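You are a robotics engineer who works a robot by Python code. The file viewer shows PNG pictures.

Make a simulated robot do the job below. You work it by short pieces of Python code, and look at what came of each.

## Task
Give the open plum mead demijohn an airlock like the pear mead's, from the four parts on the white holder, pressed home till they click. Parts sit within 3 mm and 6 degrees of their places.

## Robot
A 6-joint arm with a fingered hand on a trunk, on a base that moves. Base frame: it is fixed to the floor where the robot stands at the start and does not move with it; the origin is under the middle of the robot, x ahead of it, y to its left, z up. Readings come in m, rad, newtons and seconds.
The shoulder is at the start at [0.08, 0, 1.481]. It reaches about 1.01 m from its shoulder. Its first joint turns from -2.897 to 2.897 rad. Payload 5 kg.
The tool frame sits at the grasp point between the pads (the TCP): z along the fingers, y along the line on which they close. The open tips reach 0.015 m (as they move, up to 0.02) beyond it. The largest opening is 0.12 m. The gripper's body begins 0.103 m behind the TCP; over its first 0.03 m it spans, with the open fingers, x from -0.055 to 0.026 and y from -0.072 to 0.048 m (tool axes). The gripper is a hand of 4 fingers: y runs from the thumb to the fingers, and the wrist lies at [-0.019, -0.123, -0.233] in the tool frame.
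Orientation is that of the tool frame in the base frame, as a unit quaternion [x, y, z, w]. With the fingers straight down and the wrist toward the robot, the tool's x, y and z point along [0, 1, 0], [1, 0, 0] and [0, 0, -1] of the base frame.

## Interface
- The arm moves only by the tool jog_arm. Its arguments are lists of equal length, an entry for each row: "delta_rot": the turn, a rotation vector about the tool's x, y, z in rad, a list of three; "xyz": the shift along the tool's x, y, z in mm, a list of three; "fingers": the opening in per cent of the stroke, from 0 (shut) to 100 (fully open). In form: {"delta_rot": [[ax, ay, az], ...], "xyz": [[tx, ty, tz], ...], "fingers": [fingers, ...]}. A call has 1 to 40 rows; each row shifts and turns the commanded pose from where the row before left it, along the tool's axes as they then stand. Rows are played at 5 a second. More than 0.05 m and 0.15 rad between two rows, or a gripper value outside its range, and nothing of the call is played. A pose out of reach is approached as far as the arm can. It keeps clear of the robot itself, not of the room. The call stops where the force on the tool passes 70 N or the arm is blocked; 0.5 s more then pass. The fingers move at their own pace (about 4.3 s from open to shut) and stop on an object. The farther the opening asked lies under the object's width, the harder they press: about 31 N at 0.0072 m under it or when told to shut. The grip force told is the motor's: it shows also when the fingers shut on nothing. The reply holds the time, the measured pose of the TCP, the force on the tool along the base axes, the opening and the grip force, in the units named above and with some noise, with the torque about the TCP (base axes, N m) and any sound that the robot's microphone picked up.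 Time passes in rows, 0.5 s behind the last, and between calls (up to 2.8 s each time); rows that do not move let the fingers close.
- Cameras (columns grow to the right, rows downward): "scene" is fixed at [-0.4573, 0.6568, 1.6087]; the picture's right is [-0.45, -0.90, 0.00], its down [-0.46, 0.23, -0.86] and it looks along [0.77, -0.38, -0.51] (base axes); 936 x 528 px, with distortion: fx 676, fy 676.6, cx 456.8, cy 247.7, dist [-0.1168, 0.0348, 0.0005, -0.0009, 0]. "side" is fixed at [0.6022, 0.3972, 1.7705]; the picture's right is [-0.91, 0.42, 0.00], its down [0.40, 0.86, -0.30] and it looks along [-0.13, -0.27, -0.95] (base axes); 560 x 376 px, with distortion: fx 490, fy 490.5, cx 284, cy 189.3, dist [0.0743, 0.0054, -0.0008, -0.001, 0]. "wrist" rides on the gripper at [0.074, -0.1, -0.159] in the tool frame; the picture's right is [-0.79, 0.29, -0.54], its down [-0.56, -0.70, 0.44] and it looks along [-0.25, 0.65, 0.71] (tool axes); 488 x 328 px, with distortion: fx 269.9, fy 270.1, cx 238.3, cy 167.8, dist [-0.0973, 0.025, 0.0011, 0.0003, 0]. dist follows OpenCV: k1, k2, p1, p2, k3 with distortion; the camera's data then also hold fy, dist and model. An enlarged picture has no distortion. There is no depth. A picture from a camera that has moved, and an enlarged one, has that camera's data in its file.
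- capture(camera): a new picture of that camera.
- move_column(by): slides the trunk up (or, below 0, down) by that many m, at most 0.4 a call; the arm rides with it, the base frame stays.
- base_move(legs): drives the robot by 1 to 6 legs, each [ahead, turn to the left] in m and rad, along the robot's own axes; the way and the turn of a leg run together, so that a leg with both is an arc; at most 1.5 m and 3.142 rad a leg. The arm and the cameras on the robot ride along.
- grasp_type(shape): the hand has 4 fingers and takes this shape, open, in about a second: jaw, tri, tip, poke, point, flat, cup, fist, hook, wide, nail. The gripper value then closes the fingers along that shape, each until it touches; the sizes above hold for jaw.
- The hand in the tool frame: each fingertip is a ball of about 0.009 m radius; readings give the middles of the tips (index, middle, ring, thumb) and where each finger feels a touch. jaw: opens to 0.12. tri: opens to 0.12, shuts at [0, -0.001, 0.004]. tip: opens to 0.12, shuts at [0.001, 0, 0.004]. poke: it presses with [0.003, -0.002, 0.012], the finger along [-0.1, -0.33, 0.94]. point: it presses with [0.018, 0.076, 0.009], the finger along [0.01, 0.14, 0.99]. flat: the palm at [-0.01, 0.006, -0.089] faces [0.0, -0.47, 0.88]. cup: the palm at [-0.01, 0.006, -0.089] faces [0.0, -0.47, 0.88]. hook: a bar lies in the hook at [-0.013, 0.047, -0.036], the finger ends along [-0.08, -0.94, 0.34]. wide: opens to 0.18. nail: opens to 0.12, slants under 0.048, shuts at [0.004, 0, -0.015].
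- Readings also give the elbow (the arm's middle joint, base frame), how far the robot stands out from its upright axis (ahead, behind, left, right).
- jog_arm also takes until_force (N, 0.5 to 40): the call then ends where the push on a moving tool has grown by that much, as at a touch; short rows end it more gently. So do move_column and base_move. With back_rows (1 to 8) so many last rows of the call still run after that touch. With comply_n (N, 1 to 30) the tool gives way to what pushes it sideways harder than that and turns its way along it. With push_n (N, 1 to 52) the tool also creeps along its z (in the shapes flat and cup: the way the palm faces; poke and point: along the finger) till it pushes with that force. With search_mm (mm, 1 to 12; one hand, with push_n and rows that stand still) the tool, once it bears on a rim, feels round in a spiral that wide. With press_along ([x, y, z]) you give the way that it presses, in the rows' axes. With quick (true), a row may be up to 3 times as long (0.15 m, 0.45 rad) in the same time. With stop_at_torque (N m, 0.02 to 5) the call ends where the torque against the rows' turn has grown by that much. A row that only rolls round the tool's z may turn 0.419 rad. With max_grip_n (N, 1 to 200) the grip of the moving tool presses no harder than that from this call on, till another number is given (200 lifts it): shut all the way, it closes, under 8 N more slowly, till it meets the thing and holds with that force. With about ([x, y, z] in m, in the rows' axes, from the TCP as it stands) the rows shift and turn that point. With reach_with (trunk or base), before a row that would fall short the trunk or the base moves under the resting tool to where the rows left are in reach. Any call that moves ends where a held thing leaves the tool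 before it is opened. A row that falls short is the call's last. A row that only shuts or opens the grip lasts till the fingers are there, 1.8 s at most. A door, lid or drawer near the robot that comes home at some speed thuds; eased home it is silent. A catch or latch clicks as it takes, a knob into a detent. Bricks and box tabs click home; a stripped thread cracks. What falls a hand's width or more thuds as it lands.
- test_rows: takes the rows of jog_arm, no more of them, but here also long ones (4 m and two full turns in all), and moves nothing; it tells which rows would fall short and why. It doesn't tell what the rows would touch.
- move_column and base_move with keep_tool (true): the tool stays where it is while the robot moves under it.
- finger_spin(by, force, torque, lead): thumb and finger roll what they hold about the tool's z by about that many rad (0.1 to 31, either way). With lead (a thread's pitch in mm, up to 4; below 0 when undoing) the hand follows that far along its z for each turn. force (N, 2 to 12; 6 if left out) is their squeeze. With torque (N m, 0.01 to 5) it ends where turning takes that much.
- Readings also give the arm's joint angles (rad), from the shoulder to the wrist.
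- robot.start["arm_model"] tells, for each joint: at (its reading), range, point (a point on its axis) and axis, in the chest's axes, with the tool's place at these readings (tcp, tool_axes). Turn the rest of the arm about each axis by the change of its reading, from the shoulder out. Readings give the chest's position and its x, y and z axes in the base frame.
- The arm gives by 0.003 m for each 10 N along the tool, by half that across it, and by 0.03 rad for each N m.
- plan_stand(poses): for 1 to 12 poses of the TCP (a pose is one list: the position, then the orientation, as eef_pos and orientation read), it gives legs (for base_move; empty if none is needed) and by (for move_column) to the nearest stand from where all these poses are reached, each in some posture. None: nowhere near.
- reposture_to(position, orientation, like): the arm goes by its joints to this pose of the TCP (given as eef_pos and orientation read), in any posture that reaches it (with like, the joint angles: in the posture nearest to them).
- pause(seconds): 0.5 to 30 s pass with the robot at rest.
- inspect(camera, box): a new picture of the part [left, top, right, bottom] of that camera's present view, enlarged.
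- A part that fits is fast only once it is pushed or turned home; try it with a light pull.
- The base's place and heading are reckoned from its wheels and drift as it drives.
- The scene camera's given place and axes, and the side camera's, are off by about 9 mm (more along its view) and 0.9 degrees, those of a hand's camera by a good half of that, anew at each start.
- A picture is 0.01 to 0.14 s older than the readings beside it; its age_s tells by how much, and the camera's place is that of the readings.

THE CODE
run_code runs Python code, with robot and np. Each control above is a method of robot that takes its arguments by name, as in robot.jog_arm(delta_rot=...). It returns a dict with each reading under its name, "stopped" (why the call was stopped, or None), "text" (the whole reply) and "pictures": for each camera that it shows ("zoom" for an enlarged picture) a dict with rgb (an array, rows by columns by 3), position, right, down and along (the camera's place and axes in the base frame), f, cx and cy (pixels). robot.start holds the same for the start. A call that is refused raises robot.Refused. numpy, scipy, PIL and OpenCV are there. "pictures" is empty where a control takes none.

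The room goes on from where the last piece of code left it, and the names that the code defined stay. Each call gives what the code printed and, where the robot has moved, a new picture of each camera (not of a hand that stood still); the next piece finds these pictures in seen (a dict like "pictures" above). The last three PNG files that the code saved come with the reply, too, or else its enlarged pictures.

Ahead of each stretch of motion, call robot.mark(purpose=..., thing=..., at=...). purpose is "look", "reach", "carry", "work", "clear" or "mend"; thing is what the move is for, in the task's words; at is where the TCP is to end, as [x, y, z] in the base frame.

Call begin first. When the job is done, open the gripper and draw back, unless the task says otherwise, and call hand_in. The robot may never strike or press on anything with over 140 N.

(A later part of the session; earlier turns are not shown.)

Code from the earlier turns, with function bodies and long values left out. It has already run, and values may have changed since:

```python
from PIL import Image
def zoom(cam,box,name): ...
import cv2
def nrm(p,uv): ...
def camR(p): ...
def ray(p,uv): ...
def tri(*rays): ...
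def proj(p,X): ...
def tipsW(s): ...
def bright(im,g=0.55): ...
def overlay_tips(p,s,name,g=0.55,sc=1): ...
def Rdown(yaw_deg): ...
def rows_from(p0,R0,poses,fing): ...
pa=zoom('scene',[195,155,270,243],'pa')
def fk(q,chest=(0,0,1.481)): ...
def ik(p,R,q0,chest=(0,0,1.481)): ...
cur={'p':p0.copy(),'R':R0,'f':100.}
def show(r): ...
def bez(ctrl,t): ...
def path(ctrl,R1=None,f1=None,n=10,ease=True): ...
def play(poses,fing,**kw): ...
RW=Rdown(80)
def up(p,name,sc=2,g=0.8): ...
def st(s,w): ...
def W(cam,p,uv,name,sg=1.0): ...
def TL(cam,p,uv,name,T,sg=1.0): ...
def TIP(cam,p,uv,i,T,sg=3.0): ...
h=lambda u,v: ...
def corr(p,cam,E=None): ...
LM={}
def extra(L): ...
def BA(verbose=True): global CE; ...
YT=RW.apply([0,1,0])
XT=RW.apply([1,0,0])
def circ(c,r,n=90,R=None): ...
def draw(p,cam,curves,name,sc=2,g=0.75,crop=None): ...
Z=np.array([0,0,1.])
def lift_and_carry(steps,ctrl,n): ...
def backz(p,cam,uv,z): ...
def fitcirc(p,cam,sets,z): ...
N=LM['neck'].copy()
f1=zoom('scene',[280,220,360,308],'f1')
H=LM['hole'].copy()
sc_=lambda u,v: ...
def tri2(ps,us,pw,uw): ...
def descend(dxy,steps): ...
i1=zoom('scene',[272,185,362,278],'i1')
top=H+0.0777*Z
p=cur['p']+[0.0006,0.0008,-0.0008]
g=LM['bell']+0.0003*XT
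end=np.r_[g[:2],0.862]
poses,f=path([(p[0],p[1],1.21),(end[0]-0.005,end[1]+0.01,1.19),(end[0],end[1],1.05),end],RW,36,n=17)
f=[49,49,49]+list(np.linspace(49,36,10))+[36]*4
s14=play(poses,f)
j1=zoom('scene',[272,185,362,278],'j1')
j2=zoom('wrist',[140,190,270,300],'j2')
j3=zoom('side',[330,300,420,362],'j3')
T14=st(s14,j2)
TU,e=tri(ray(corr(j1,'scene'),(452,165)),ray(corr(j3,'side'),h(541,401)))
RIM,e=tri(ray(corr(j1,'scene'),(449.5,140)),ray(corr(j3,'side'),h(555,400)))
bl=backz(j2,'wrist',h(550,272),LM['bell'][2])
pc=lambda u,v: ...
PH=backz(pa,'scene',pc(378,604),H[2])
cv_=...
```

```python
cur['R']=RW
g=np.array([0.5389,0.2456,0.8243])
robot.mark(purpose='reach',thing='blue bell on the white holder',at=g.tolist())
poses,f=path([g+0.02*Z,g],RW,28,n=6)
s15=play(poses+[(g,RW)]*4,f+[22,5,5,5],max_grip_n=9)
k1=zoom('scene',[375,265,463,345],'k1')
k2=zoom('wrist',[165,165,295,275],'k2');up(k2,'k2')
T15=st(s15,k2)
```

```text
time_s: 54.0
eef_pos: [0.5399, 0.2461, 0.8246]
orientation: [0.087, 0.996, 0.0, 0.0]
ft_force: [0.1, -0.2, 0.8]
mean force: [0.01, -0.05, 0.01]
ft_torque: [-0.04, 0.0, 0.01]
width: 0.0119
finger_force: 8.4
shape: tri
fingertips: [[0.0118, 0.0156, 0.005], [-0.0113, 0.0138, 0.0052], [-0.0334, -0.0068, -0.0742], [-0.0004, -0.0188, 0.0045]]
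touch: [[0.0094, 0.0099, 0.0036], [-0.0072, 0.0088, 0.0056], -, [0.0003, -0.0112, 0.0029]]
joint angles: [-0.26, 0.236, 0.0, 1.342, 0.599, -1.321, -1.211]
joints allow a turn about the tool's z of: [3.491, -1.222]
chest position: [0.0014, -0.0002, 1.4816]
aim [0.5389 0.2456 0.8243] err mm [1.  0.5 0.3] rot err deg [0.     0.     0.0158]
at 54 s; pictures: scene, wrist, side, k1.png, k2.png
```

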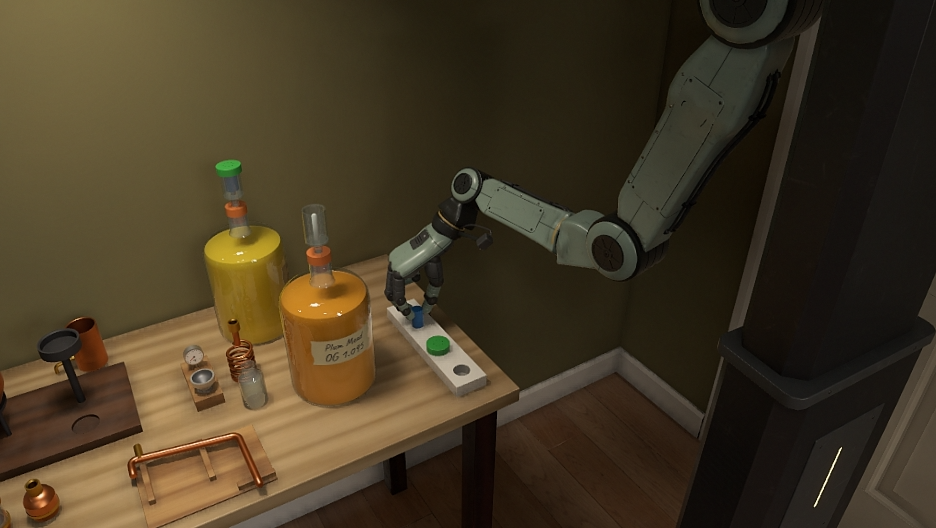

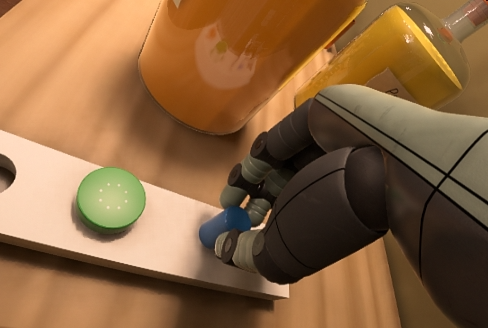

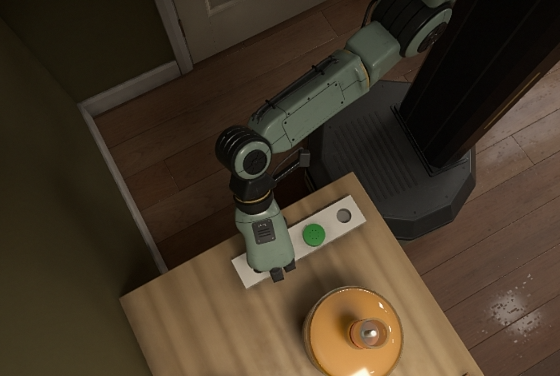

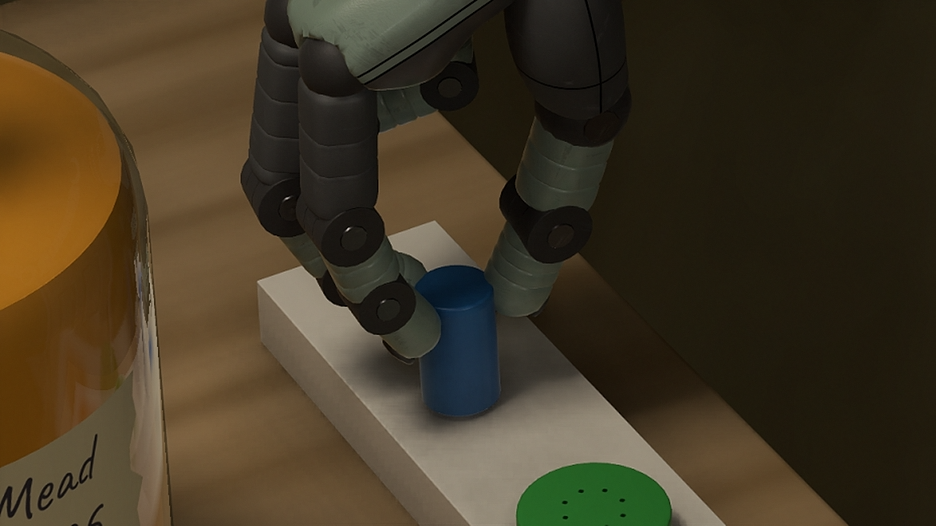

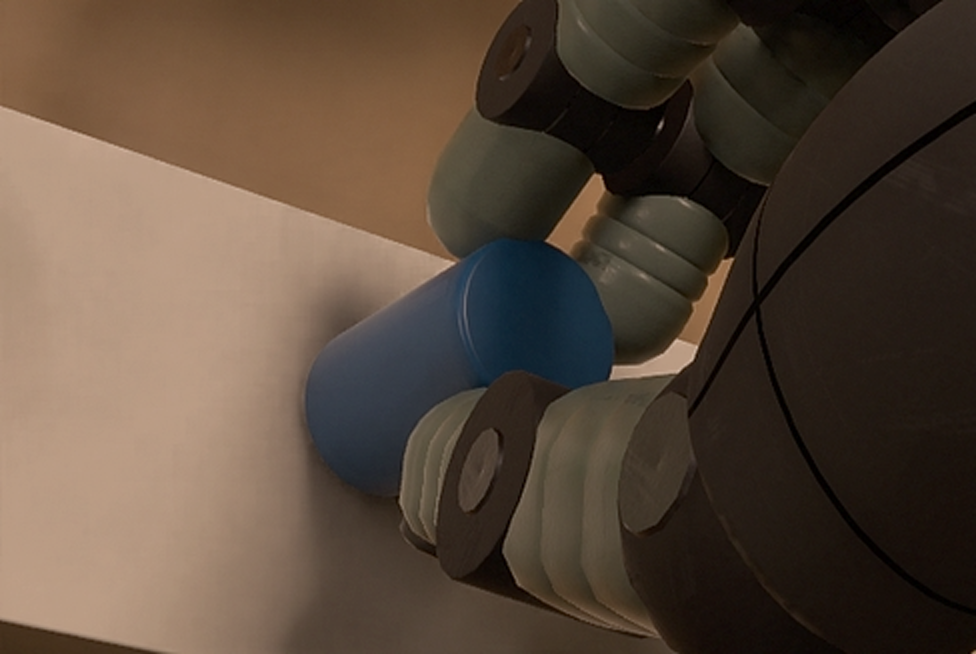

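```python
cur['R']=RW
p=cur['p'].copy()
end=np.array([0.4868,0.4383,1.163])
poses=lift_and_carry([.004,.008,.012],[(p[0],p[1],1.12),(0.53,0.29,1.21),(end[0],end[1],1.205),end],19)
for q,_ in poses: print(q.round(3),round(np.linalg.norm((q-N)[:2]),3),end=' | ')
t=robot.test_rows(**rows_from(cur['p'],RW,poses,5))['text'];print(t)
assert t.startswith('every row')
robot.mark(purpose='carry',thing='blue bell to the mouth of the airlock body',at=end.tolist())
s16=play(poses,5)
l1=zoom('scene',[268,160,358,253],'l1')
Image.fromarray(cv2.resize(bright(l1['rgb'][:,290:630],0.7),None,fx=2,fy=2,interpolation=cv2.INTER_CUBIC)).save('l1.png')
l2=zoom('wrist',[145,180,275,290],'l2');up(l2,'l2')
T16=st(s16,l2)
```

```text
[0.54  0.246 0.829] 0.199 | [0.54  0.246 0.837] 0.199 | [0.54  0.246 0.849] 0.199 | [0.54  0.246 0.86 ] 0.199 | [0.54  0.246 0.875] 0.199 | [0.54  0.247 0.895] 0.199 | [0.54  0.247 0.918] 0.198 | [0.539 0.249 0.944] 0.197 | [0.539 0.251 0.972] 0.194 | [0.538 0.254 1.002] 0.191 | [0.537 0.26  1.033] 0.185 | [0.535 0.267 1.065] 0.178 | [0.532 0.278 1.096] 0.167 | [0.528 0.292 1.124] 0.152 | [0.523 0.311 1.149] 0.132 | [0.517 0.333 1.169] 0.109 | [0.51  0.358 1.181] 0.084 | [0.503 0.382 1.187] 0.058 | [0.497 0.404 1.187] 0.035 | [0.491 0.422 1.182] 0.016 | [0.488 0.435 1.173] 0.004 | [0.487 0.438 1.163] 0.0 | every row is in reach
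fingertips at the last pose, as now bent (base frame): [[0.477, 0.457, 1.158], [0.499, 0.451, 1.158], [0.517, 0.427, 1.237], [0.482, 0.421, 1.159]]
time_s: 58.8
eef_pos: [0.4853, 0.4395, 1.1629]
orientation: [0.087, 0.996, -0.001, 0.0]
ft_force: [0.2, -0.2, 0.5]
ft_torque: [0.03, 0.02, -0.02]
width: 0.0132
finger_force: 9.3
shape: tri
fingertips: [[0.0118, 0.0156, 0.005], [-0.0113, 0.0138, 0.0052], [-0.0327, -0.0044, -0.0779], [0.0012, -0.0185, 0.0041]]
touch: [[0.0086, 0.0095, 0.0045], [-0.0072, 0.0094, 0.0049], -, [0.0004, -0.0107, 0.0031]]
joint angles: [-0.665, 0.593, 0.0, 1.831, 0.436, -1.885, -0.48]
joints allow a turn about the tool's z of: [1.396, -0.524]
chest position: [0.0012, -0.0, 1.4817]
aim [0.4868 0.4383 1.163 ] err mm [-1.5  1.2 -0.1] rot err deg [-0.1142  0.01    0.0158]
at 59 s; pictures: scene, wrist, side, l1.png, l2.png
```

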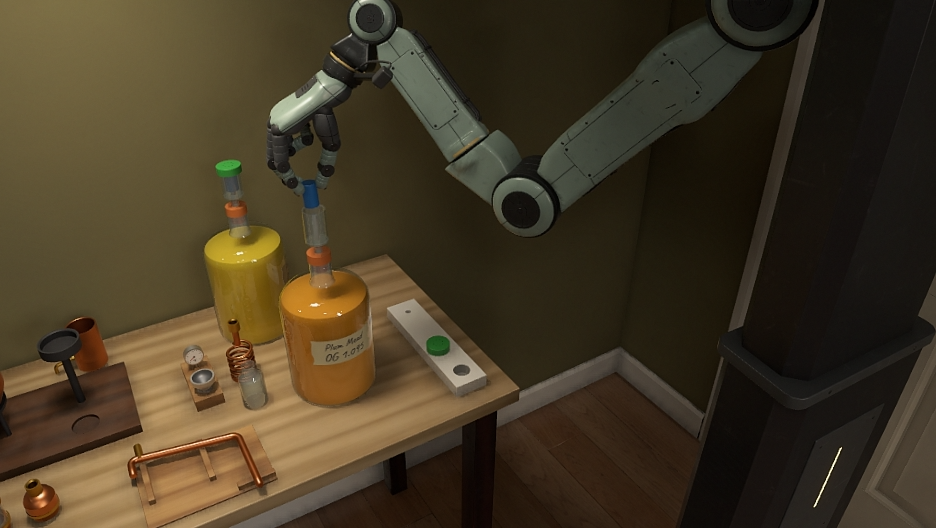

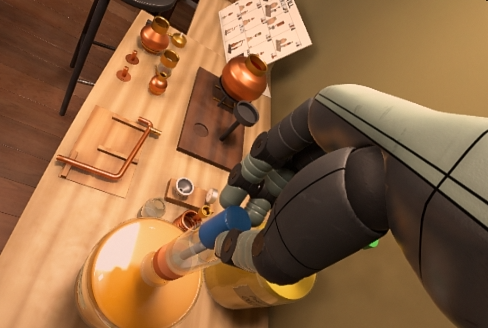

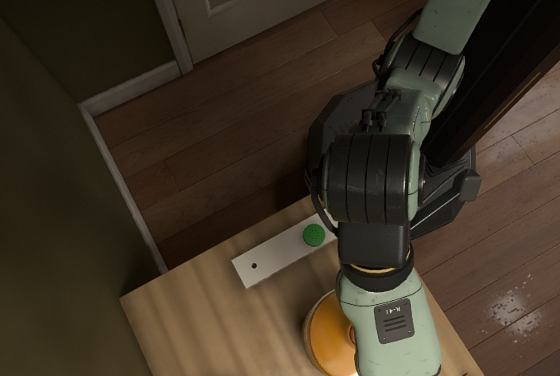

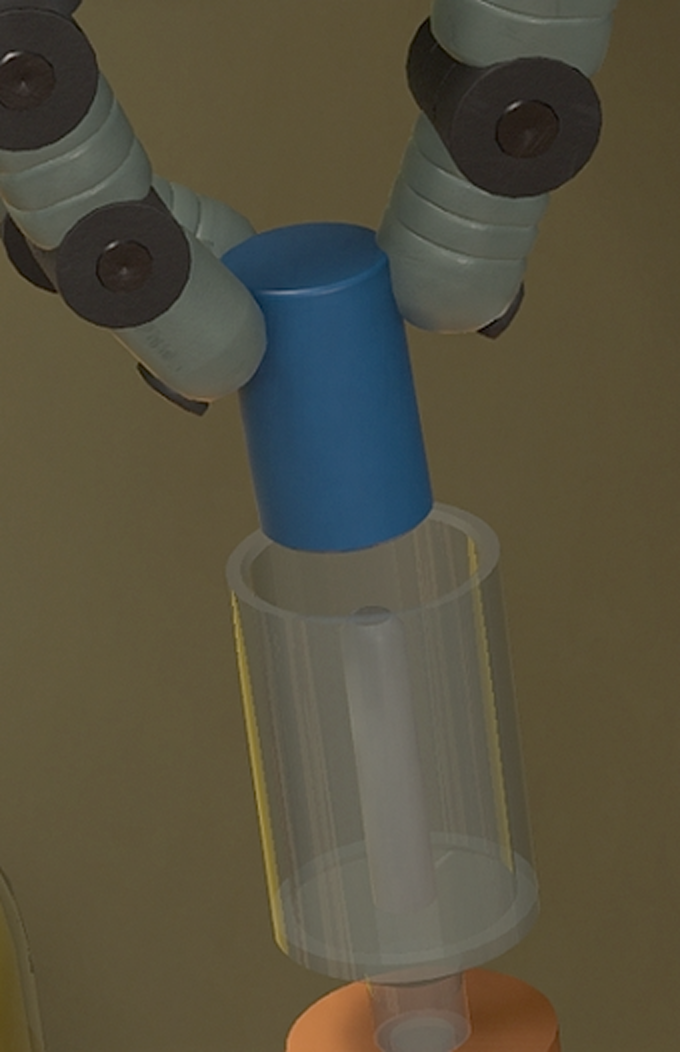

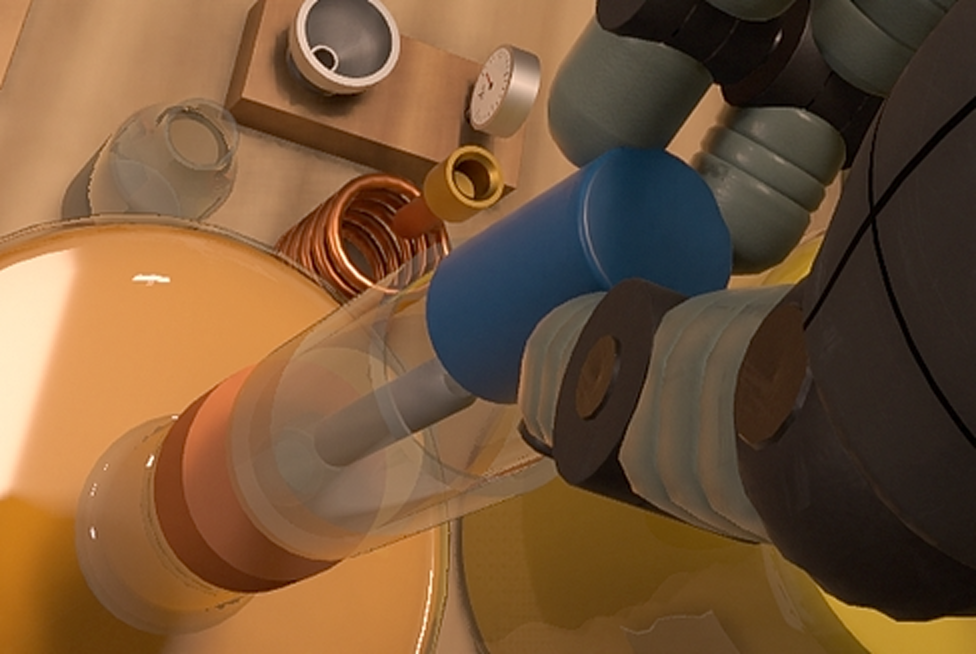

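```python
_,uvb,res=fitcirc(l2,'wrist',[([h(*u) for u in [(445,258),(430,285),(427,320),(437,358),(460,386),(500,403)]],.0118)],1.1234);print(res)
_,uvs,res=fitcirc(l1,'scene',[([sc_(*u) for u in [(261,527),(280,545),(325,552),(375,545),(415,528),(433,503)]],.0118)],1.1234);print(res)
bb,e=tri2(l1,uvs,l2,uvb);print('bell bottom',bb,e)
bt,e=tri2(l1,sc_(306,258),l2,h(655,229));print('bell top',bt,e)
tt,e=tri2(l1,sc_(371,615),l2,h(461,378));print('tube',tt,e)
print((tt-bb)*1000,(tt-bt)*1000)
cv_=[circ(bb,.0118,30),circ(bt,.0118,30),circ(tt+.008*Z,.0187,40),circ(tt-.07*Z,.0194,40),circ(tt,.003,12)]
draw(l2,'wrist',cv_,'d2',sc=3,crop=[60,40,400,320])
```

```text
[ 0.1 -0.  -0.1  0.1  0.1 -0. ]
[-0.1  0.3  0.1 -0.3 -0.1  0.4]
bell bottom [0.4829 0.4407 1.124 ] 0.9
bell top [0.483  0.4416 1.1632] 0.74
tube [0.4869 0.4379 1.1052] 0.66
[  4.0078  -2.793  -18.7686] [  3.8488  -3.7203 -57.9865]
at 59 s; pictures: d2.png
```

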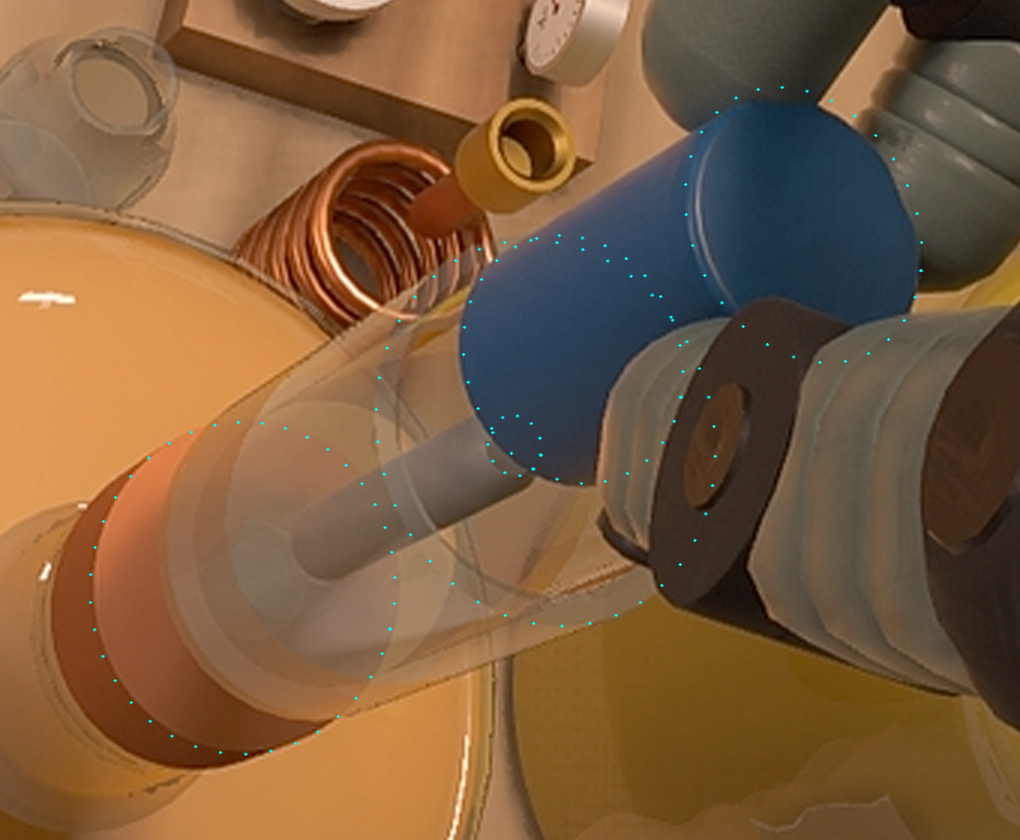

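```python
cur['R']=RW
poses=descend([0.0031,-0.0026],[.002,.002,.003,.004,.003])
robot.mark(purpose='carry',thing='blue bell over the tube in the airlock body',at=[poses[-1][0][0],poses[-1][0][1],1.129])
s17=play(poses,5,until_force=3)
l1=zoom('scene',[268,160,358,253],'l1')
Image.fromarray(cv2.resize(bright(l1['rgb'][:,290:630],0.7),None,fx=2,fy=2,interpolation=cv2.INTER_CUBIC)).save('l1.png')
l2=zoom('wrist',[145,180,275,290],'l2');up(l2,'l2')
```

```text
time_s: 60.3
eef_pos: [0.4889, 0.4371, 1.1493]
orientation: [0.087, 0.996, 0.0, 0.0]
ft_force: [0.6, -0.5, -0.4]
ft_torque: [0.01, 0.05, 0.02]
width: 0.0127
finger_force: 8.9
shape: tri
fingertips: [[0.0118, 0.0156, 0.005], [-0.0113, 0.0138, 0.0052], [-0.0327, -0.0044, -0.0779], [0.0012, -0.0185, 0.0041]]
touch: [[0.0084, 0.0101, 0.0034], [-0.0069, 0.0078, 0.0056], -, [0.001, -0.0114, 0.0032]]
joint angles: [-0.654, 0.571, 0.0, 1.82, 0.438, -1.857, -0.501]
joints allow a turn about the tool's z of: [1.571, -0.524]
chest position: [0.0014, -0.0001, 1.4816]
aim [0.4884 0.4369 1.1489] err mm [0.5 0.2 0.4] rot err deg [0.     0.     0.0158]
at 60 s; pictures: scene, wrist, side, l1.png, l2.png
```

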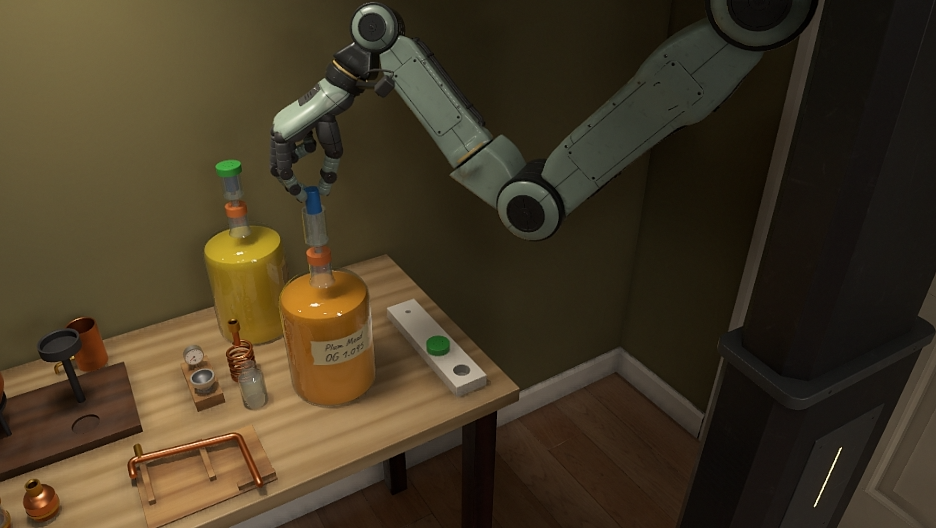

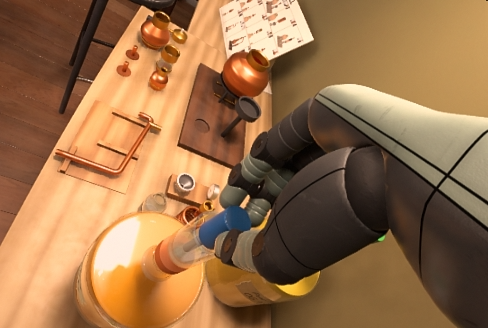

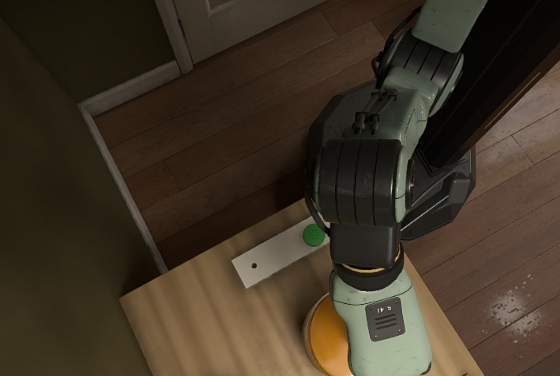

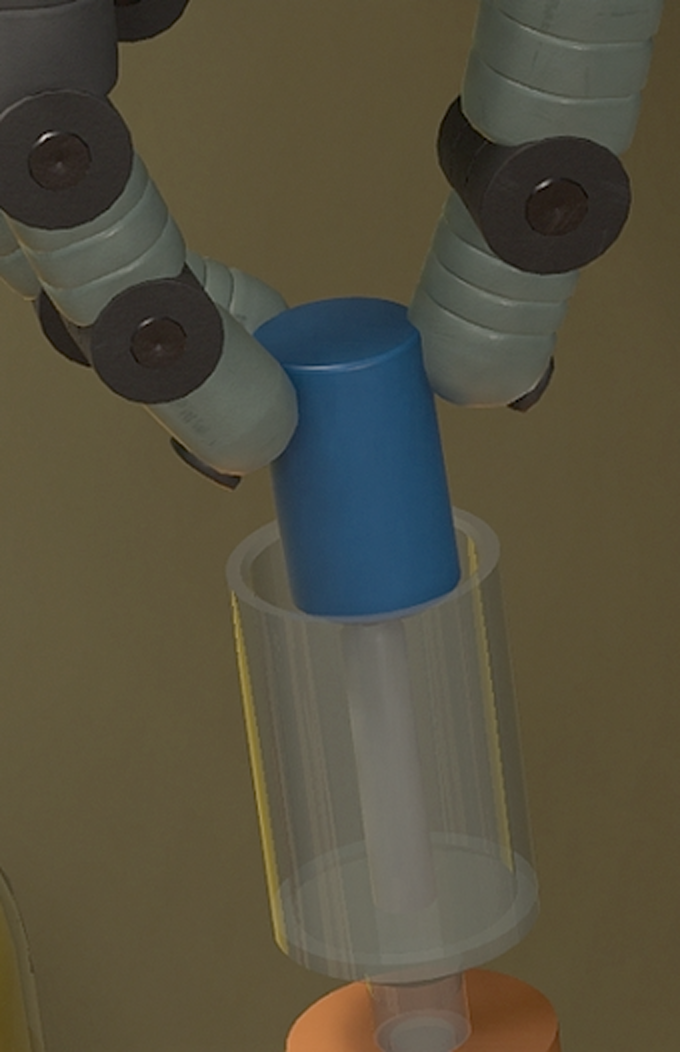

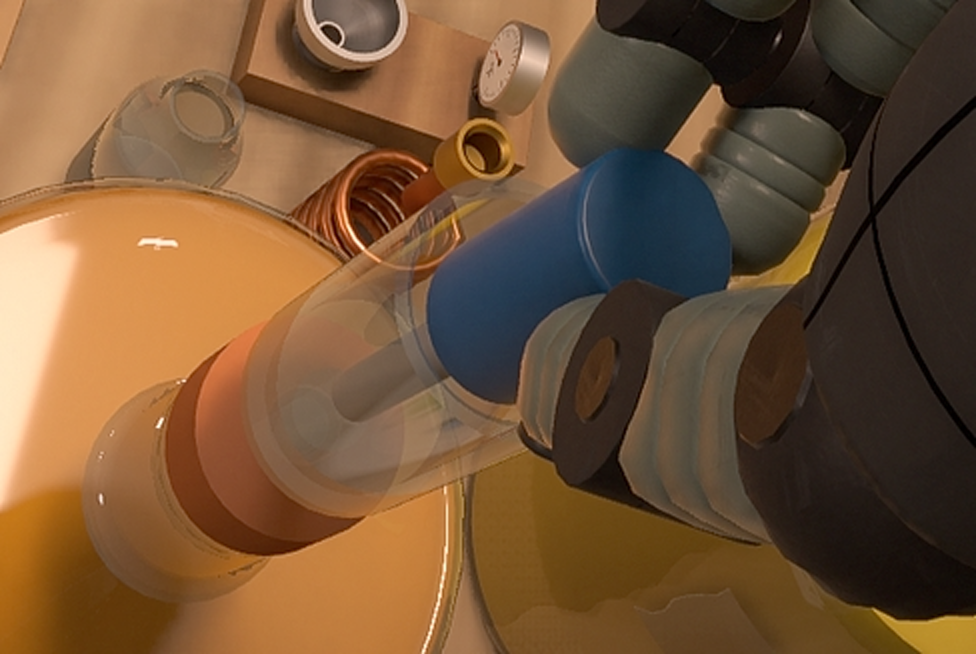

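```python
cur['R']=RW
poses=descend([0.0006,0.0008],[.002,.002,.002,.003,.003,.003,.003,.002])
s18=play(poses,5,until_force=3)
l1=zoom('scene',[268,170,358,263],'l1')
Image.fromarray(cv2.resize(bright(l1['rgb'][:,290:630],0.7),None,fx=2,fy=2,interpolation=cv2.INTER_CUBIC)).save('l1.png')
l2=zoom('wrist',[145,180,275,290],'l2');up(l2,'l2')
```

```text
time_s: 62.3
eef_pos: [0.4892, 0.4363, 1.1297]
orientation: [0.087, 0.996, 0.002, 0.0]
ft_force: [-1.0, 0.8, 1.5]
ft_torque: [0.01, 0.02, 0.02]
width: 0.0127
finger_force: 9.0
shape: tri
fingertips: [[0.0118, 0.0156, 0.005], [-0.0113, 0.0138, 0.0052], [-0.0327, -0.0044, -0.0779], [0.0012, -0.0185, 0.0041]]
touch: [[0.0092, 0.0109, 0.0045], [-0.0069, 0.0074, 0.0053], -, [0.001, -0.0112, 0.0025]]
joint angles: [-0.654, 0.541, 0.0, 1.805, 0.433, -1.813, -0.52]
joints allow a turn about the tool's z of: [1.571, -0.698]
chest position: [0.0013, -0.0001, 1.4817]
aim [0.4895 0.4379 1.1293] err mm [-0.3 -1.6  0.4] rot err deg [ 0.2284 -0.02    0.0158]
at 62 s; pictures: scene, wrist, side, l1.png, l2.png
```

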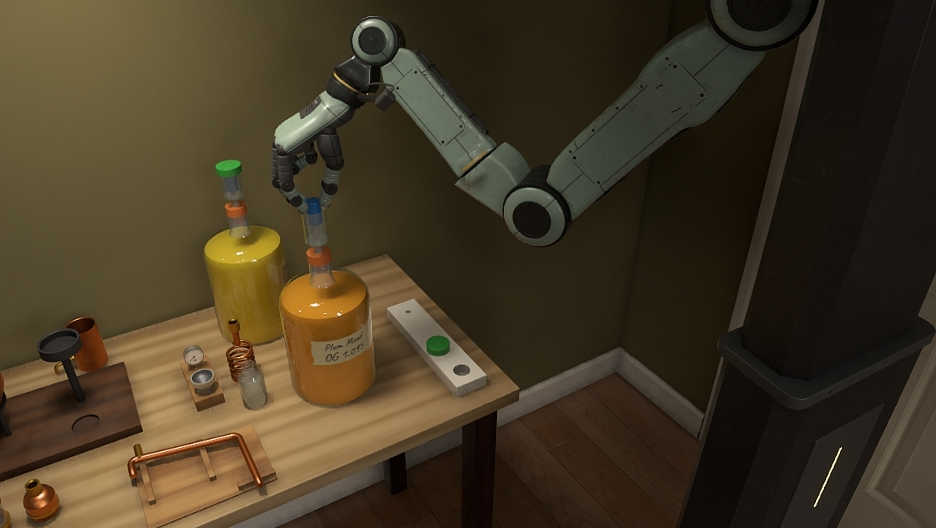

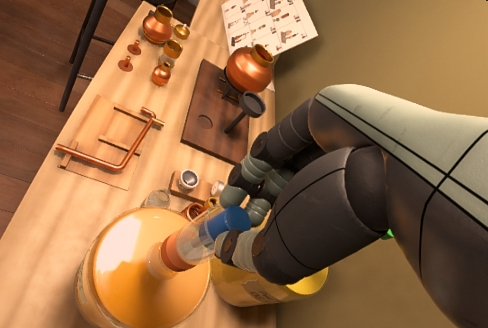

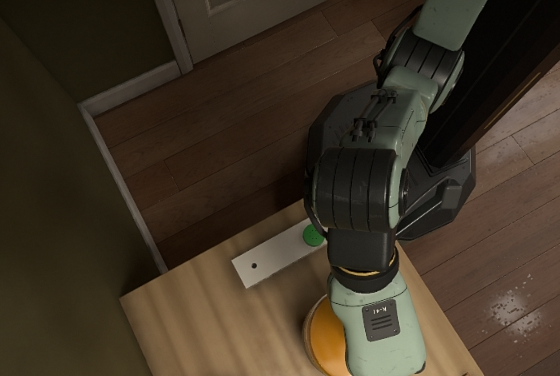

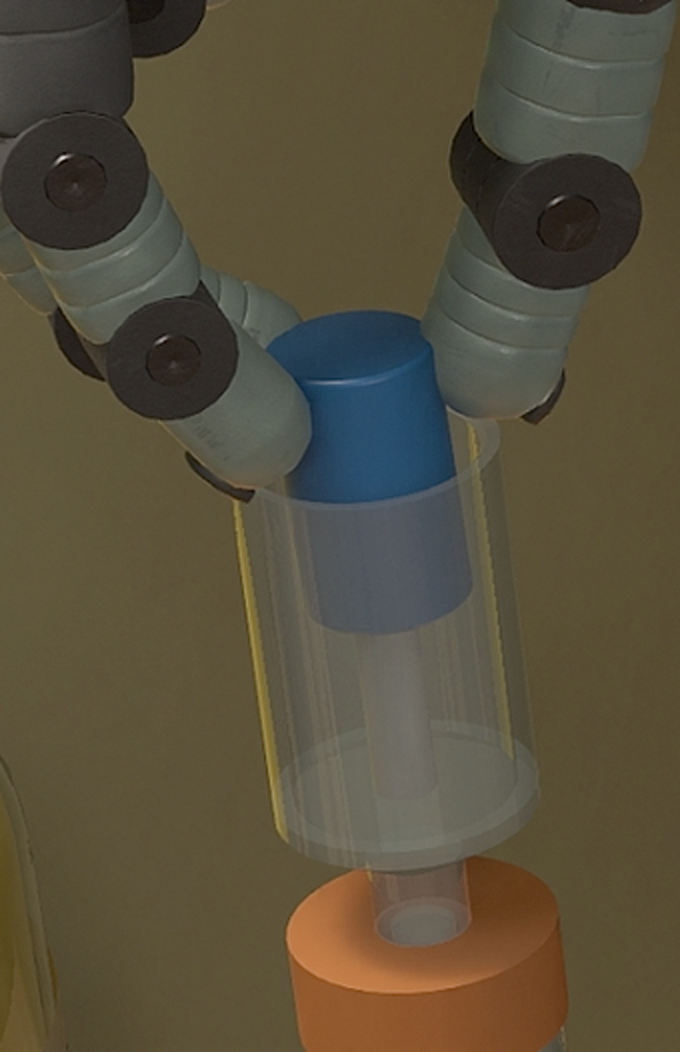

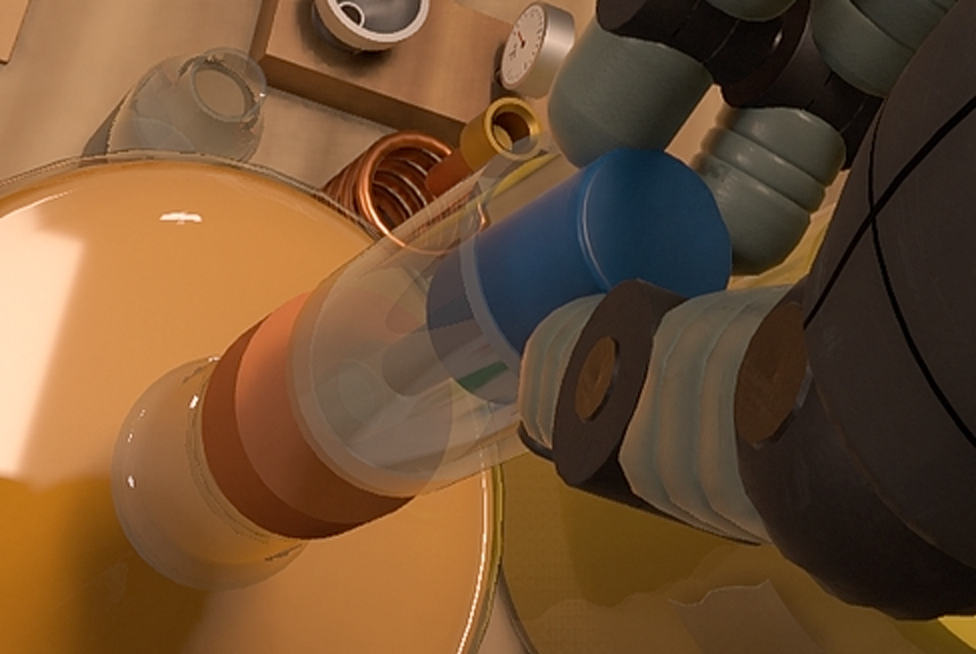

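```python
cur['R']=RW
p=cur['p']+[-0.0003,0.0006,0.0006]
robot.mark(purpose='clear',thing='blue bell',at=(p+0.002*Z).tolist())
s19=play([(p,RW)]*3+[(p+0.001*Z,RW),(p+0.002*Z,RW)],[10,14,18,22,26])
l1=zoom('scene',[268,170,358,263],'l1')
cv_=[circ(H,.0194,40),circ(H+.020*Z,.0187,40),circ(H+.0332*Z,.0118,30),circ(H+.0727*Z,.0118,30)]
draw(l1,'scene',cv_,'l1',sc=2,crop=[290,0,630,526])
l2=zoom('wrist',[145,180,275,290],'l2');up(l2,'l2')
```

```text
time_s: 64.0
eef_pos: [0.49, 0.438, 1.1306]
orientation: [0.087, 0.996, 0.001, 0.0]
ft_force: [0.1, 0.0, -0.5]
ft_torque: [0.02, -0.01, -0.04]
width: 0.0284
finger_force: 0.0
shape: tri
fingertips: [[0.0112, 0.0233, 0.0051], [-0.0106, 0.0257, 0.0047], [-0.0333, -0.0092, -0.066], [0.0001, -0.0262, 0.0041]]
joint angles: [-0.654, 0.545, 0.0, 1.803, 0.433, -1.817, -0.52]
joints allow a turn about the tool's z of: [1.571, -0.698]
chest position: [0.0014, -0.0001, 1.4816]
aim [0.4889 0.4369 1.1323] err mm [ 1.1  1.1 -1.7] rot err deg [ 0.1142 -0.01    0.0158]
at 64 s; pictures: scene, wrist, side, l1.png, l2.png
```

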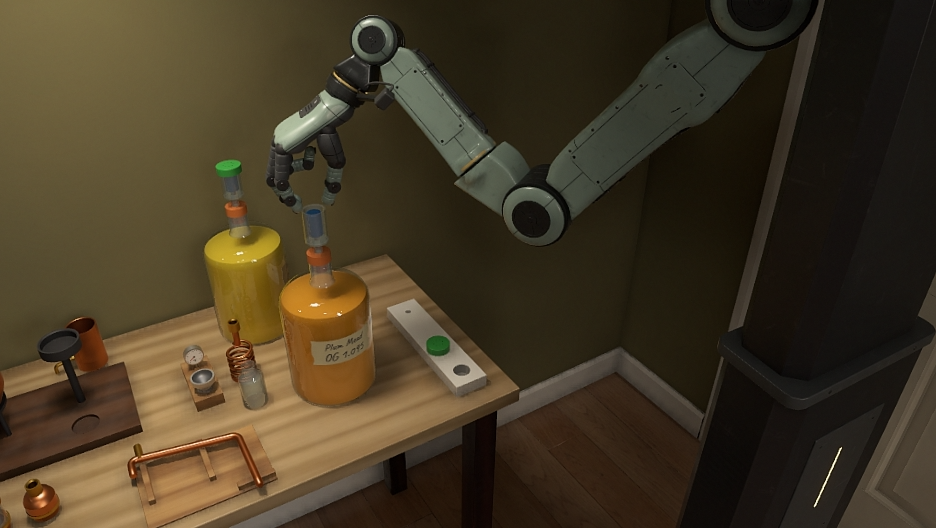

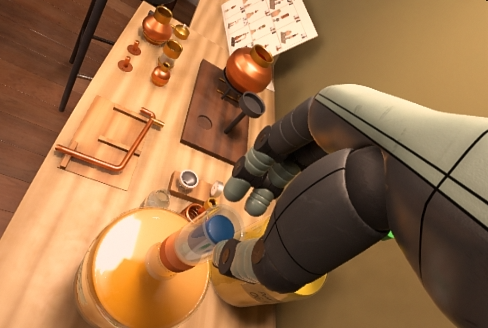

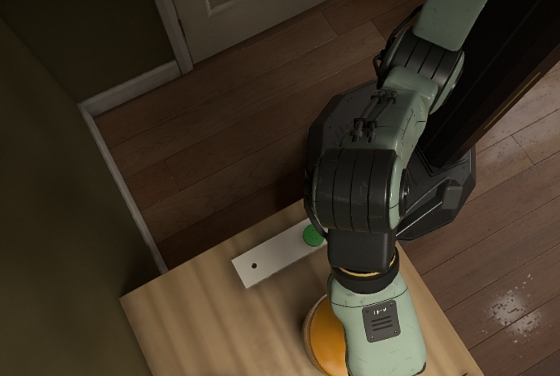

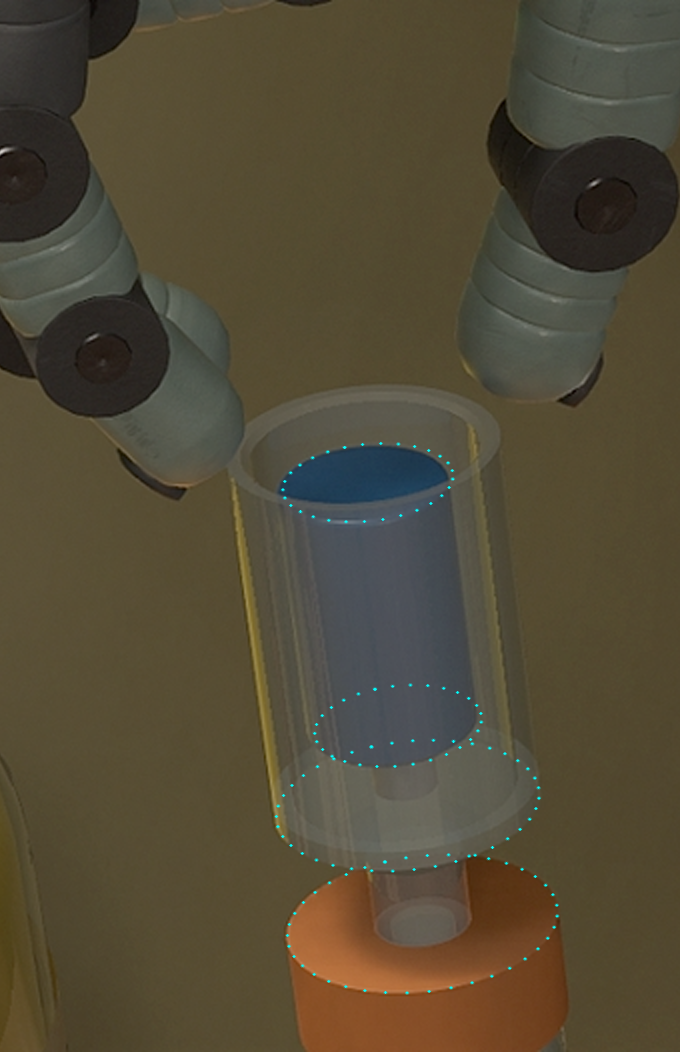

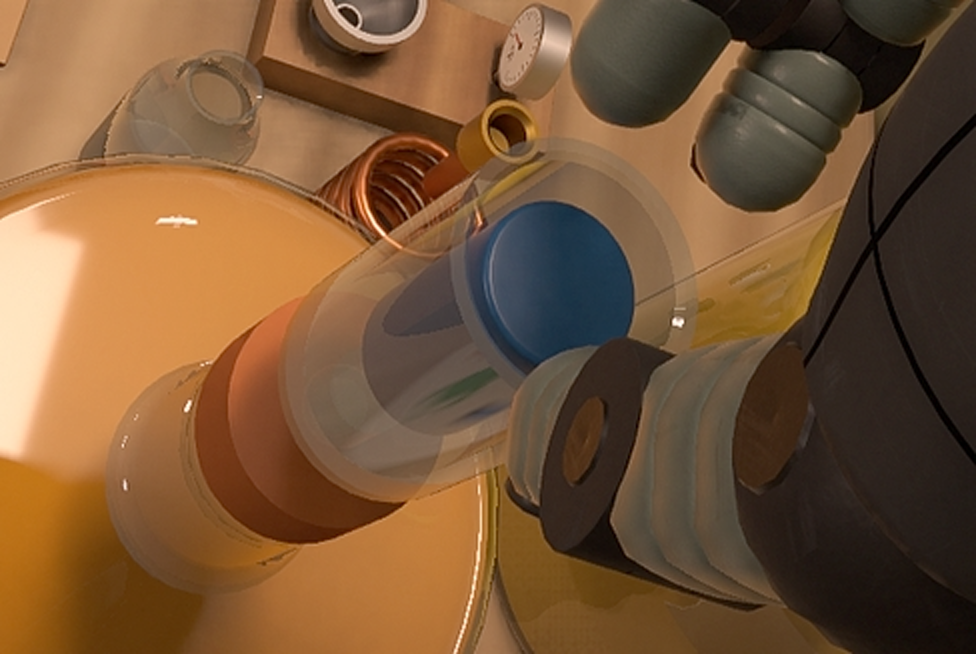

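```python
cur['R']=RW
p=cur['p'].copy()
tg=np.array([0.4874,0.4382,1.131])+0.0255*YT
robot.mark(purpose='reach',thing='top of the blue bell, with the thumb tip',at=tg.tolist())
s20=play(*path([p+0.008*Z,tg+0.008*Z,tg],RW,26,n=6))
l1=zoom('scene',[268,170,358,263],'l1')
T20=st(s20,s20['pictures']['wrist']) if 'wrist' in s20['pictures'] else None
cv_=[np.array([TU+Z*d for d in np.linspace(0,.03,16)])]
draw(l1,'scene',cv_,'l1',sc=2,crop=[290,0,630,526])
l2=zoom('wrist',[145,200,275,310],'l2');draw(l2,'wrist',[cv_[0]+[0.001,0,0]],'l2')
```

```text
time_s: 65.5
eef_pos: [0.4919, 0.4636, 1.1313]
orientation: [0.087, 0.996, 0.001, 0.0]
ft_force: [0.4, -0.3, 0.5]
ft_torque: [0.02, -0.01, 0.03]
width: 0.0289
finger_force: 0.0
shape: tri
fingertips: [[0.011, 0.025, 0.0051], [-0.0106, 0.0257, 0.0047], [-0.0333, -0.0092, -0.066], [0.0001, -0.0262, 0.0041]]
joint angles: [-0.691, 0.579, 0.0, 1.738, 0.41, -1.78, -0.506]
joints allow a turn about the tool's z of: [1.745, -0.698]
chest position: [0.0013, -0.0, 1.4816]
aim [0.4918 0.4633 1.131 ] err mm [0.072  0.2874 0.3   ] rot err deg [ 0.1142 -0.01    0.0158]
at 66 s; pictures: scene, wrist, side, l1.png, l2.png
```

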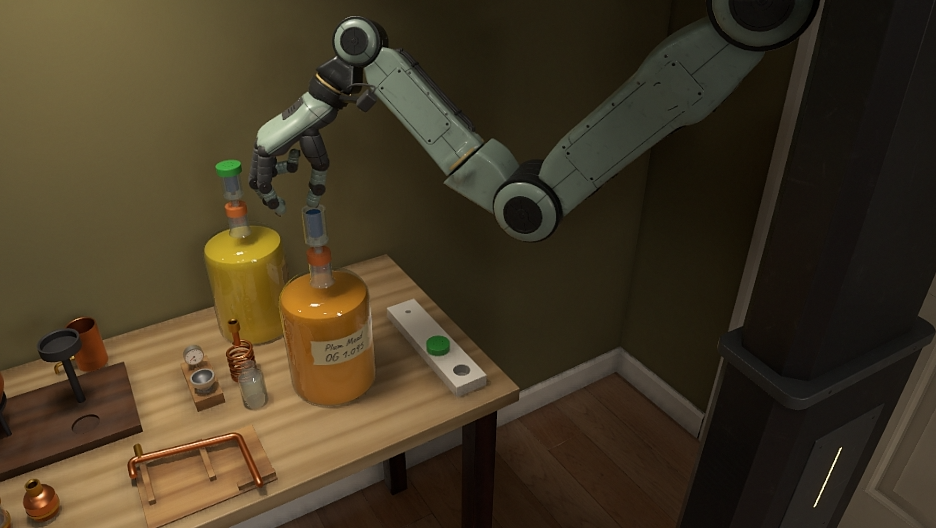

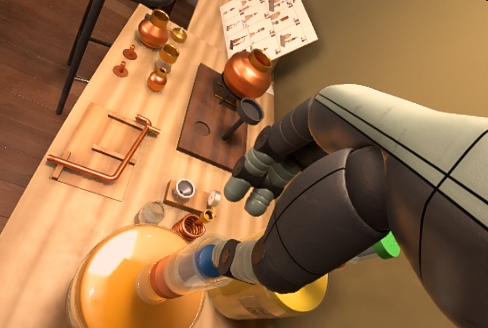

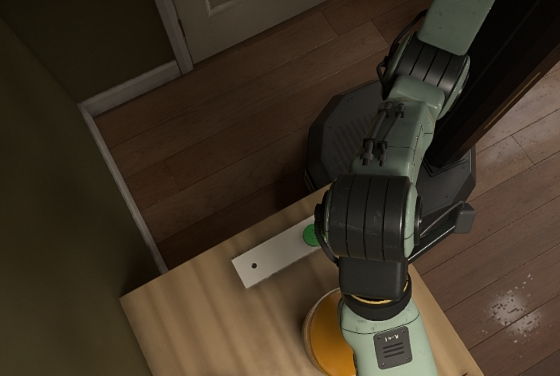

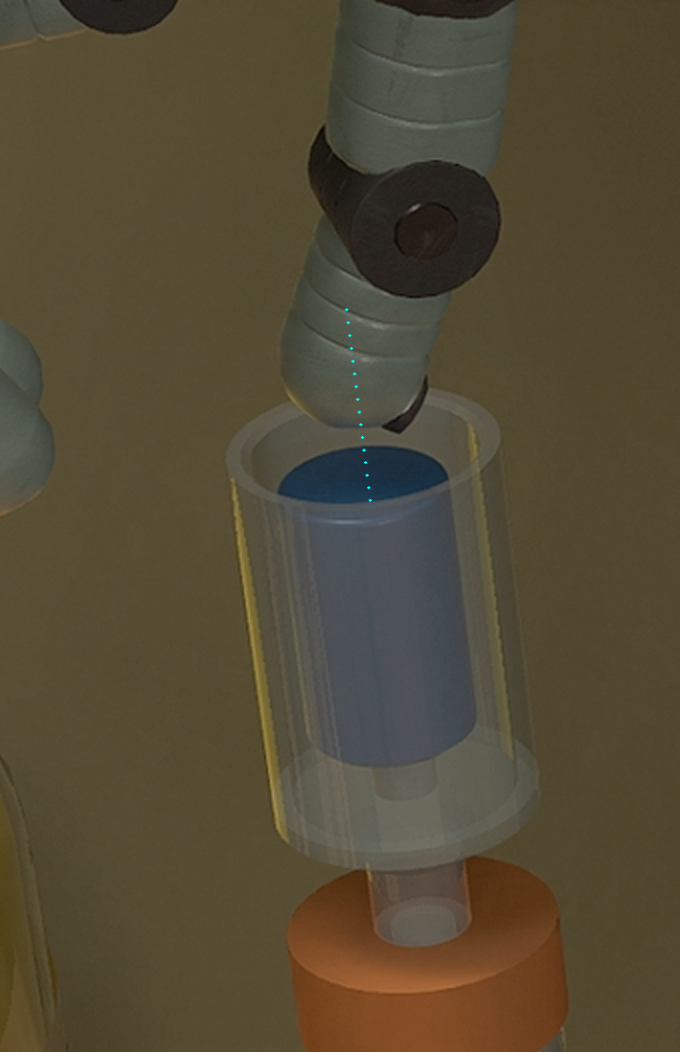

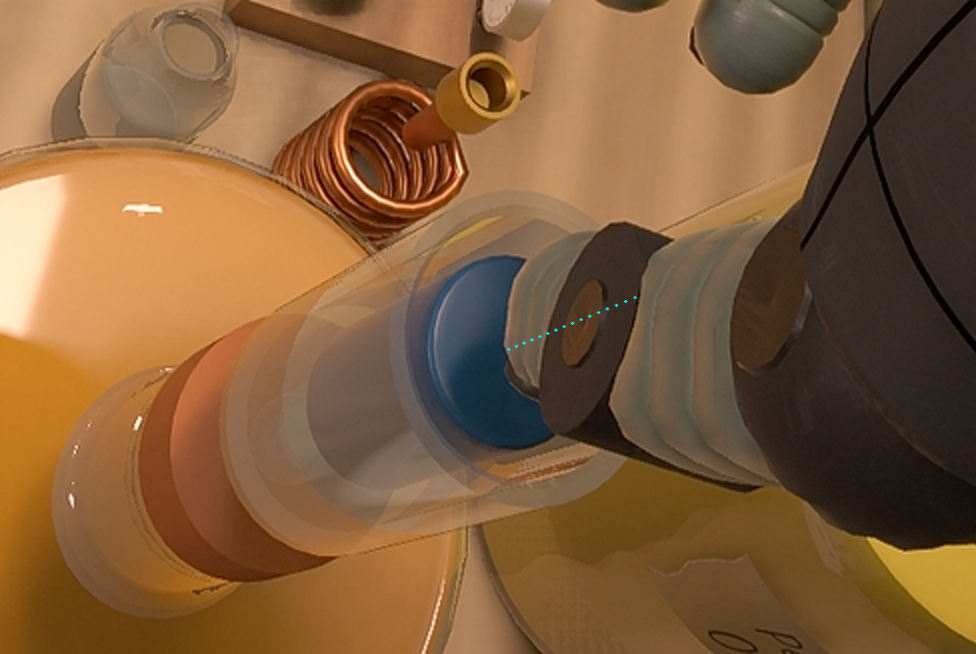

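```python
cur['R']=RW
p=cur['p'].copy()
robot.mark(purpose='work',thing='press the blue bell home on its tube',at=[p[0],p[1],1.121])
s21=play([(p,RW)]*8,26,push_n=12)
l1=zoom('scene',[268,170,358,263],'l1')
cv_=[circ(H,.0194,40),circ(H+.020*Z,.0187,40),circ(H+.0332*Z,.0118,30),circ(H+.0727*Z,.0118,30)]
draw(l1,'scene',cv_,'l1',sc=2,crop=[290,0,630,526])
```

```text
time_s: 67.3
eef_pos: [0.4893, 0.4623, 1.123]
orientation: [0.087, 0.996, -0.003, 0.0]
ft_force: [-0.2, -0.1, 10.5]
mean force: [-0.07, -0.46, 8.35]
ft_torque: [-0.28, 0.08, -0.01]
width: 0.0299
finger_force: 0.1
shape: tri
fingertips: [[0.011, 0.025, 0.0051], [-0.0106, 0.0257, 0.0047], [-0.0333, -0.0092, -0.066], [0.0, -0.0256, 0.0038]]
touch: [-, -, -, [0.0041, -0.0293, 0.0148]]
joint angles: [-0.693, 0.569, 0.0, 1.728, 0.403, -1.763, -0.517]
joints allow a turn about the tool's z of: [1.745, -0.873]
chest position: [-0.0005, -0.0, 1.4804]
aim [0.4919 0.4636 1.1313] err mm [-2.6 -1.3 -8.3] rot err deg [-0.3425  0.03    0.0158]
at 67 s; pictures: scene, wrist, side, l1.png
```

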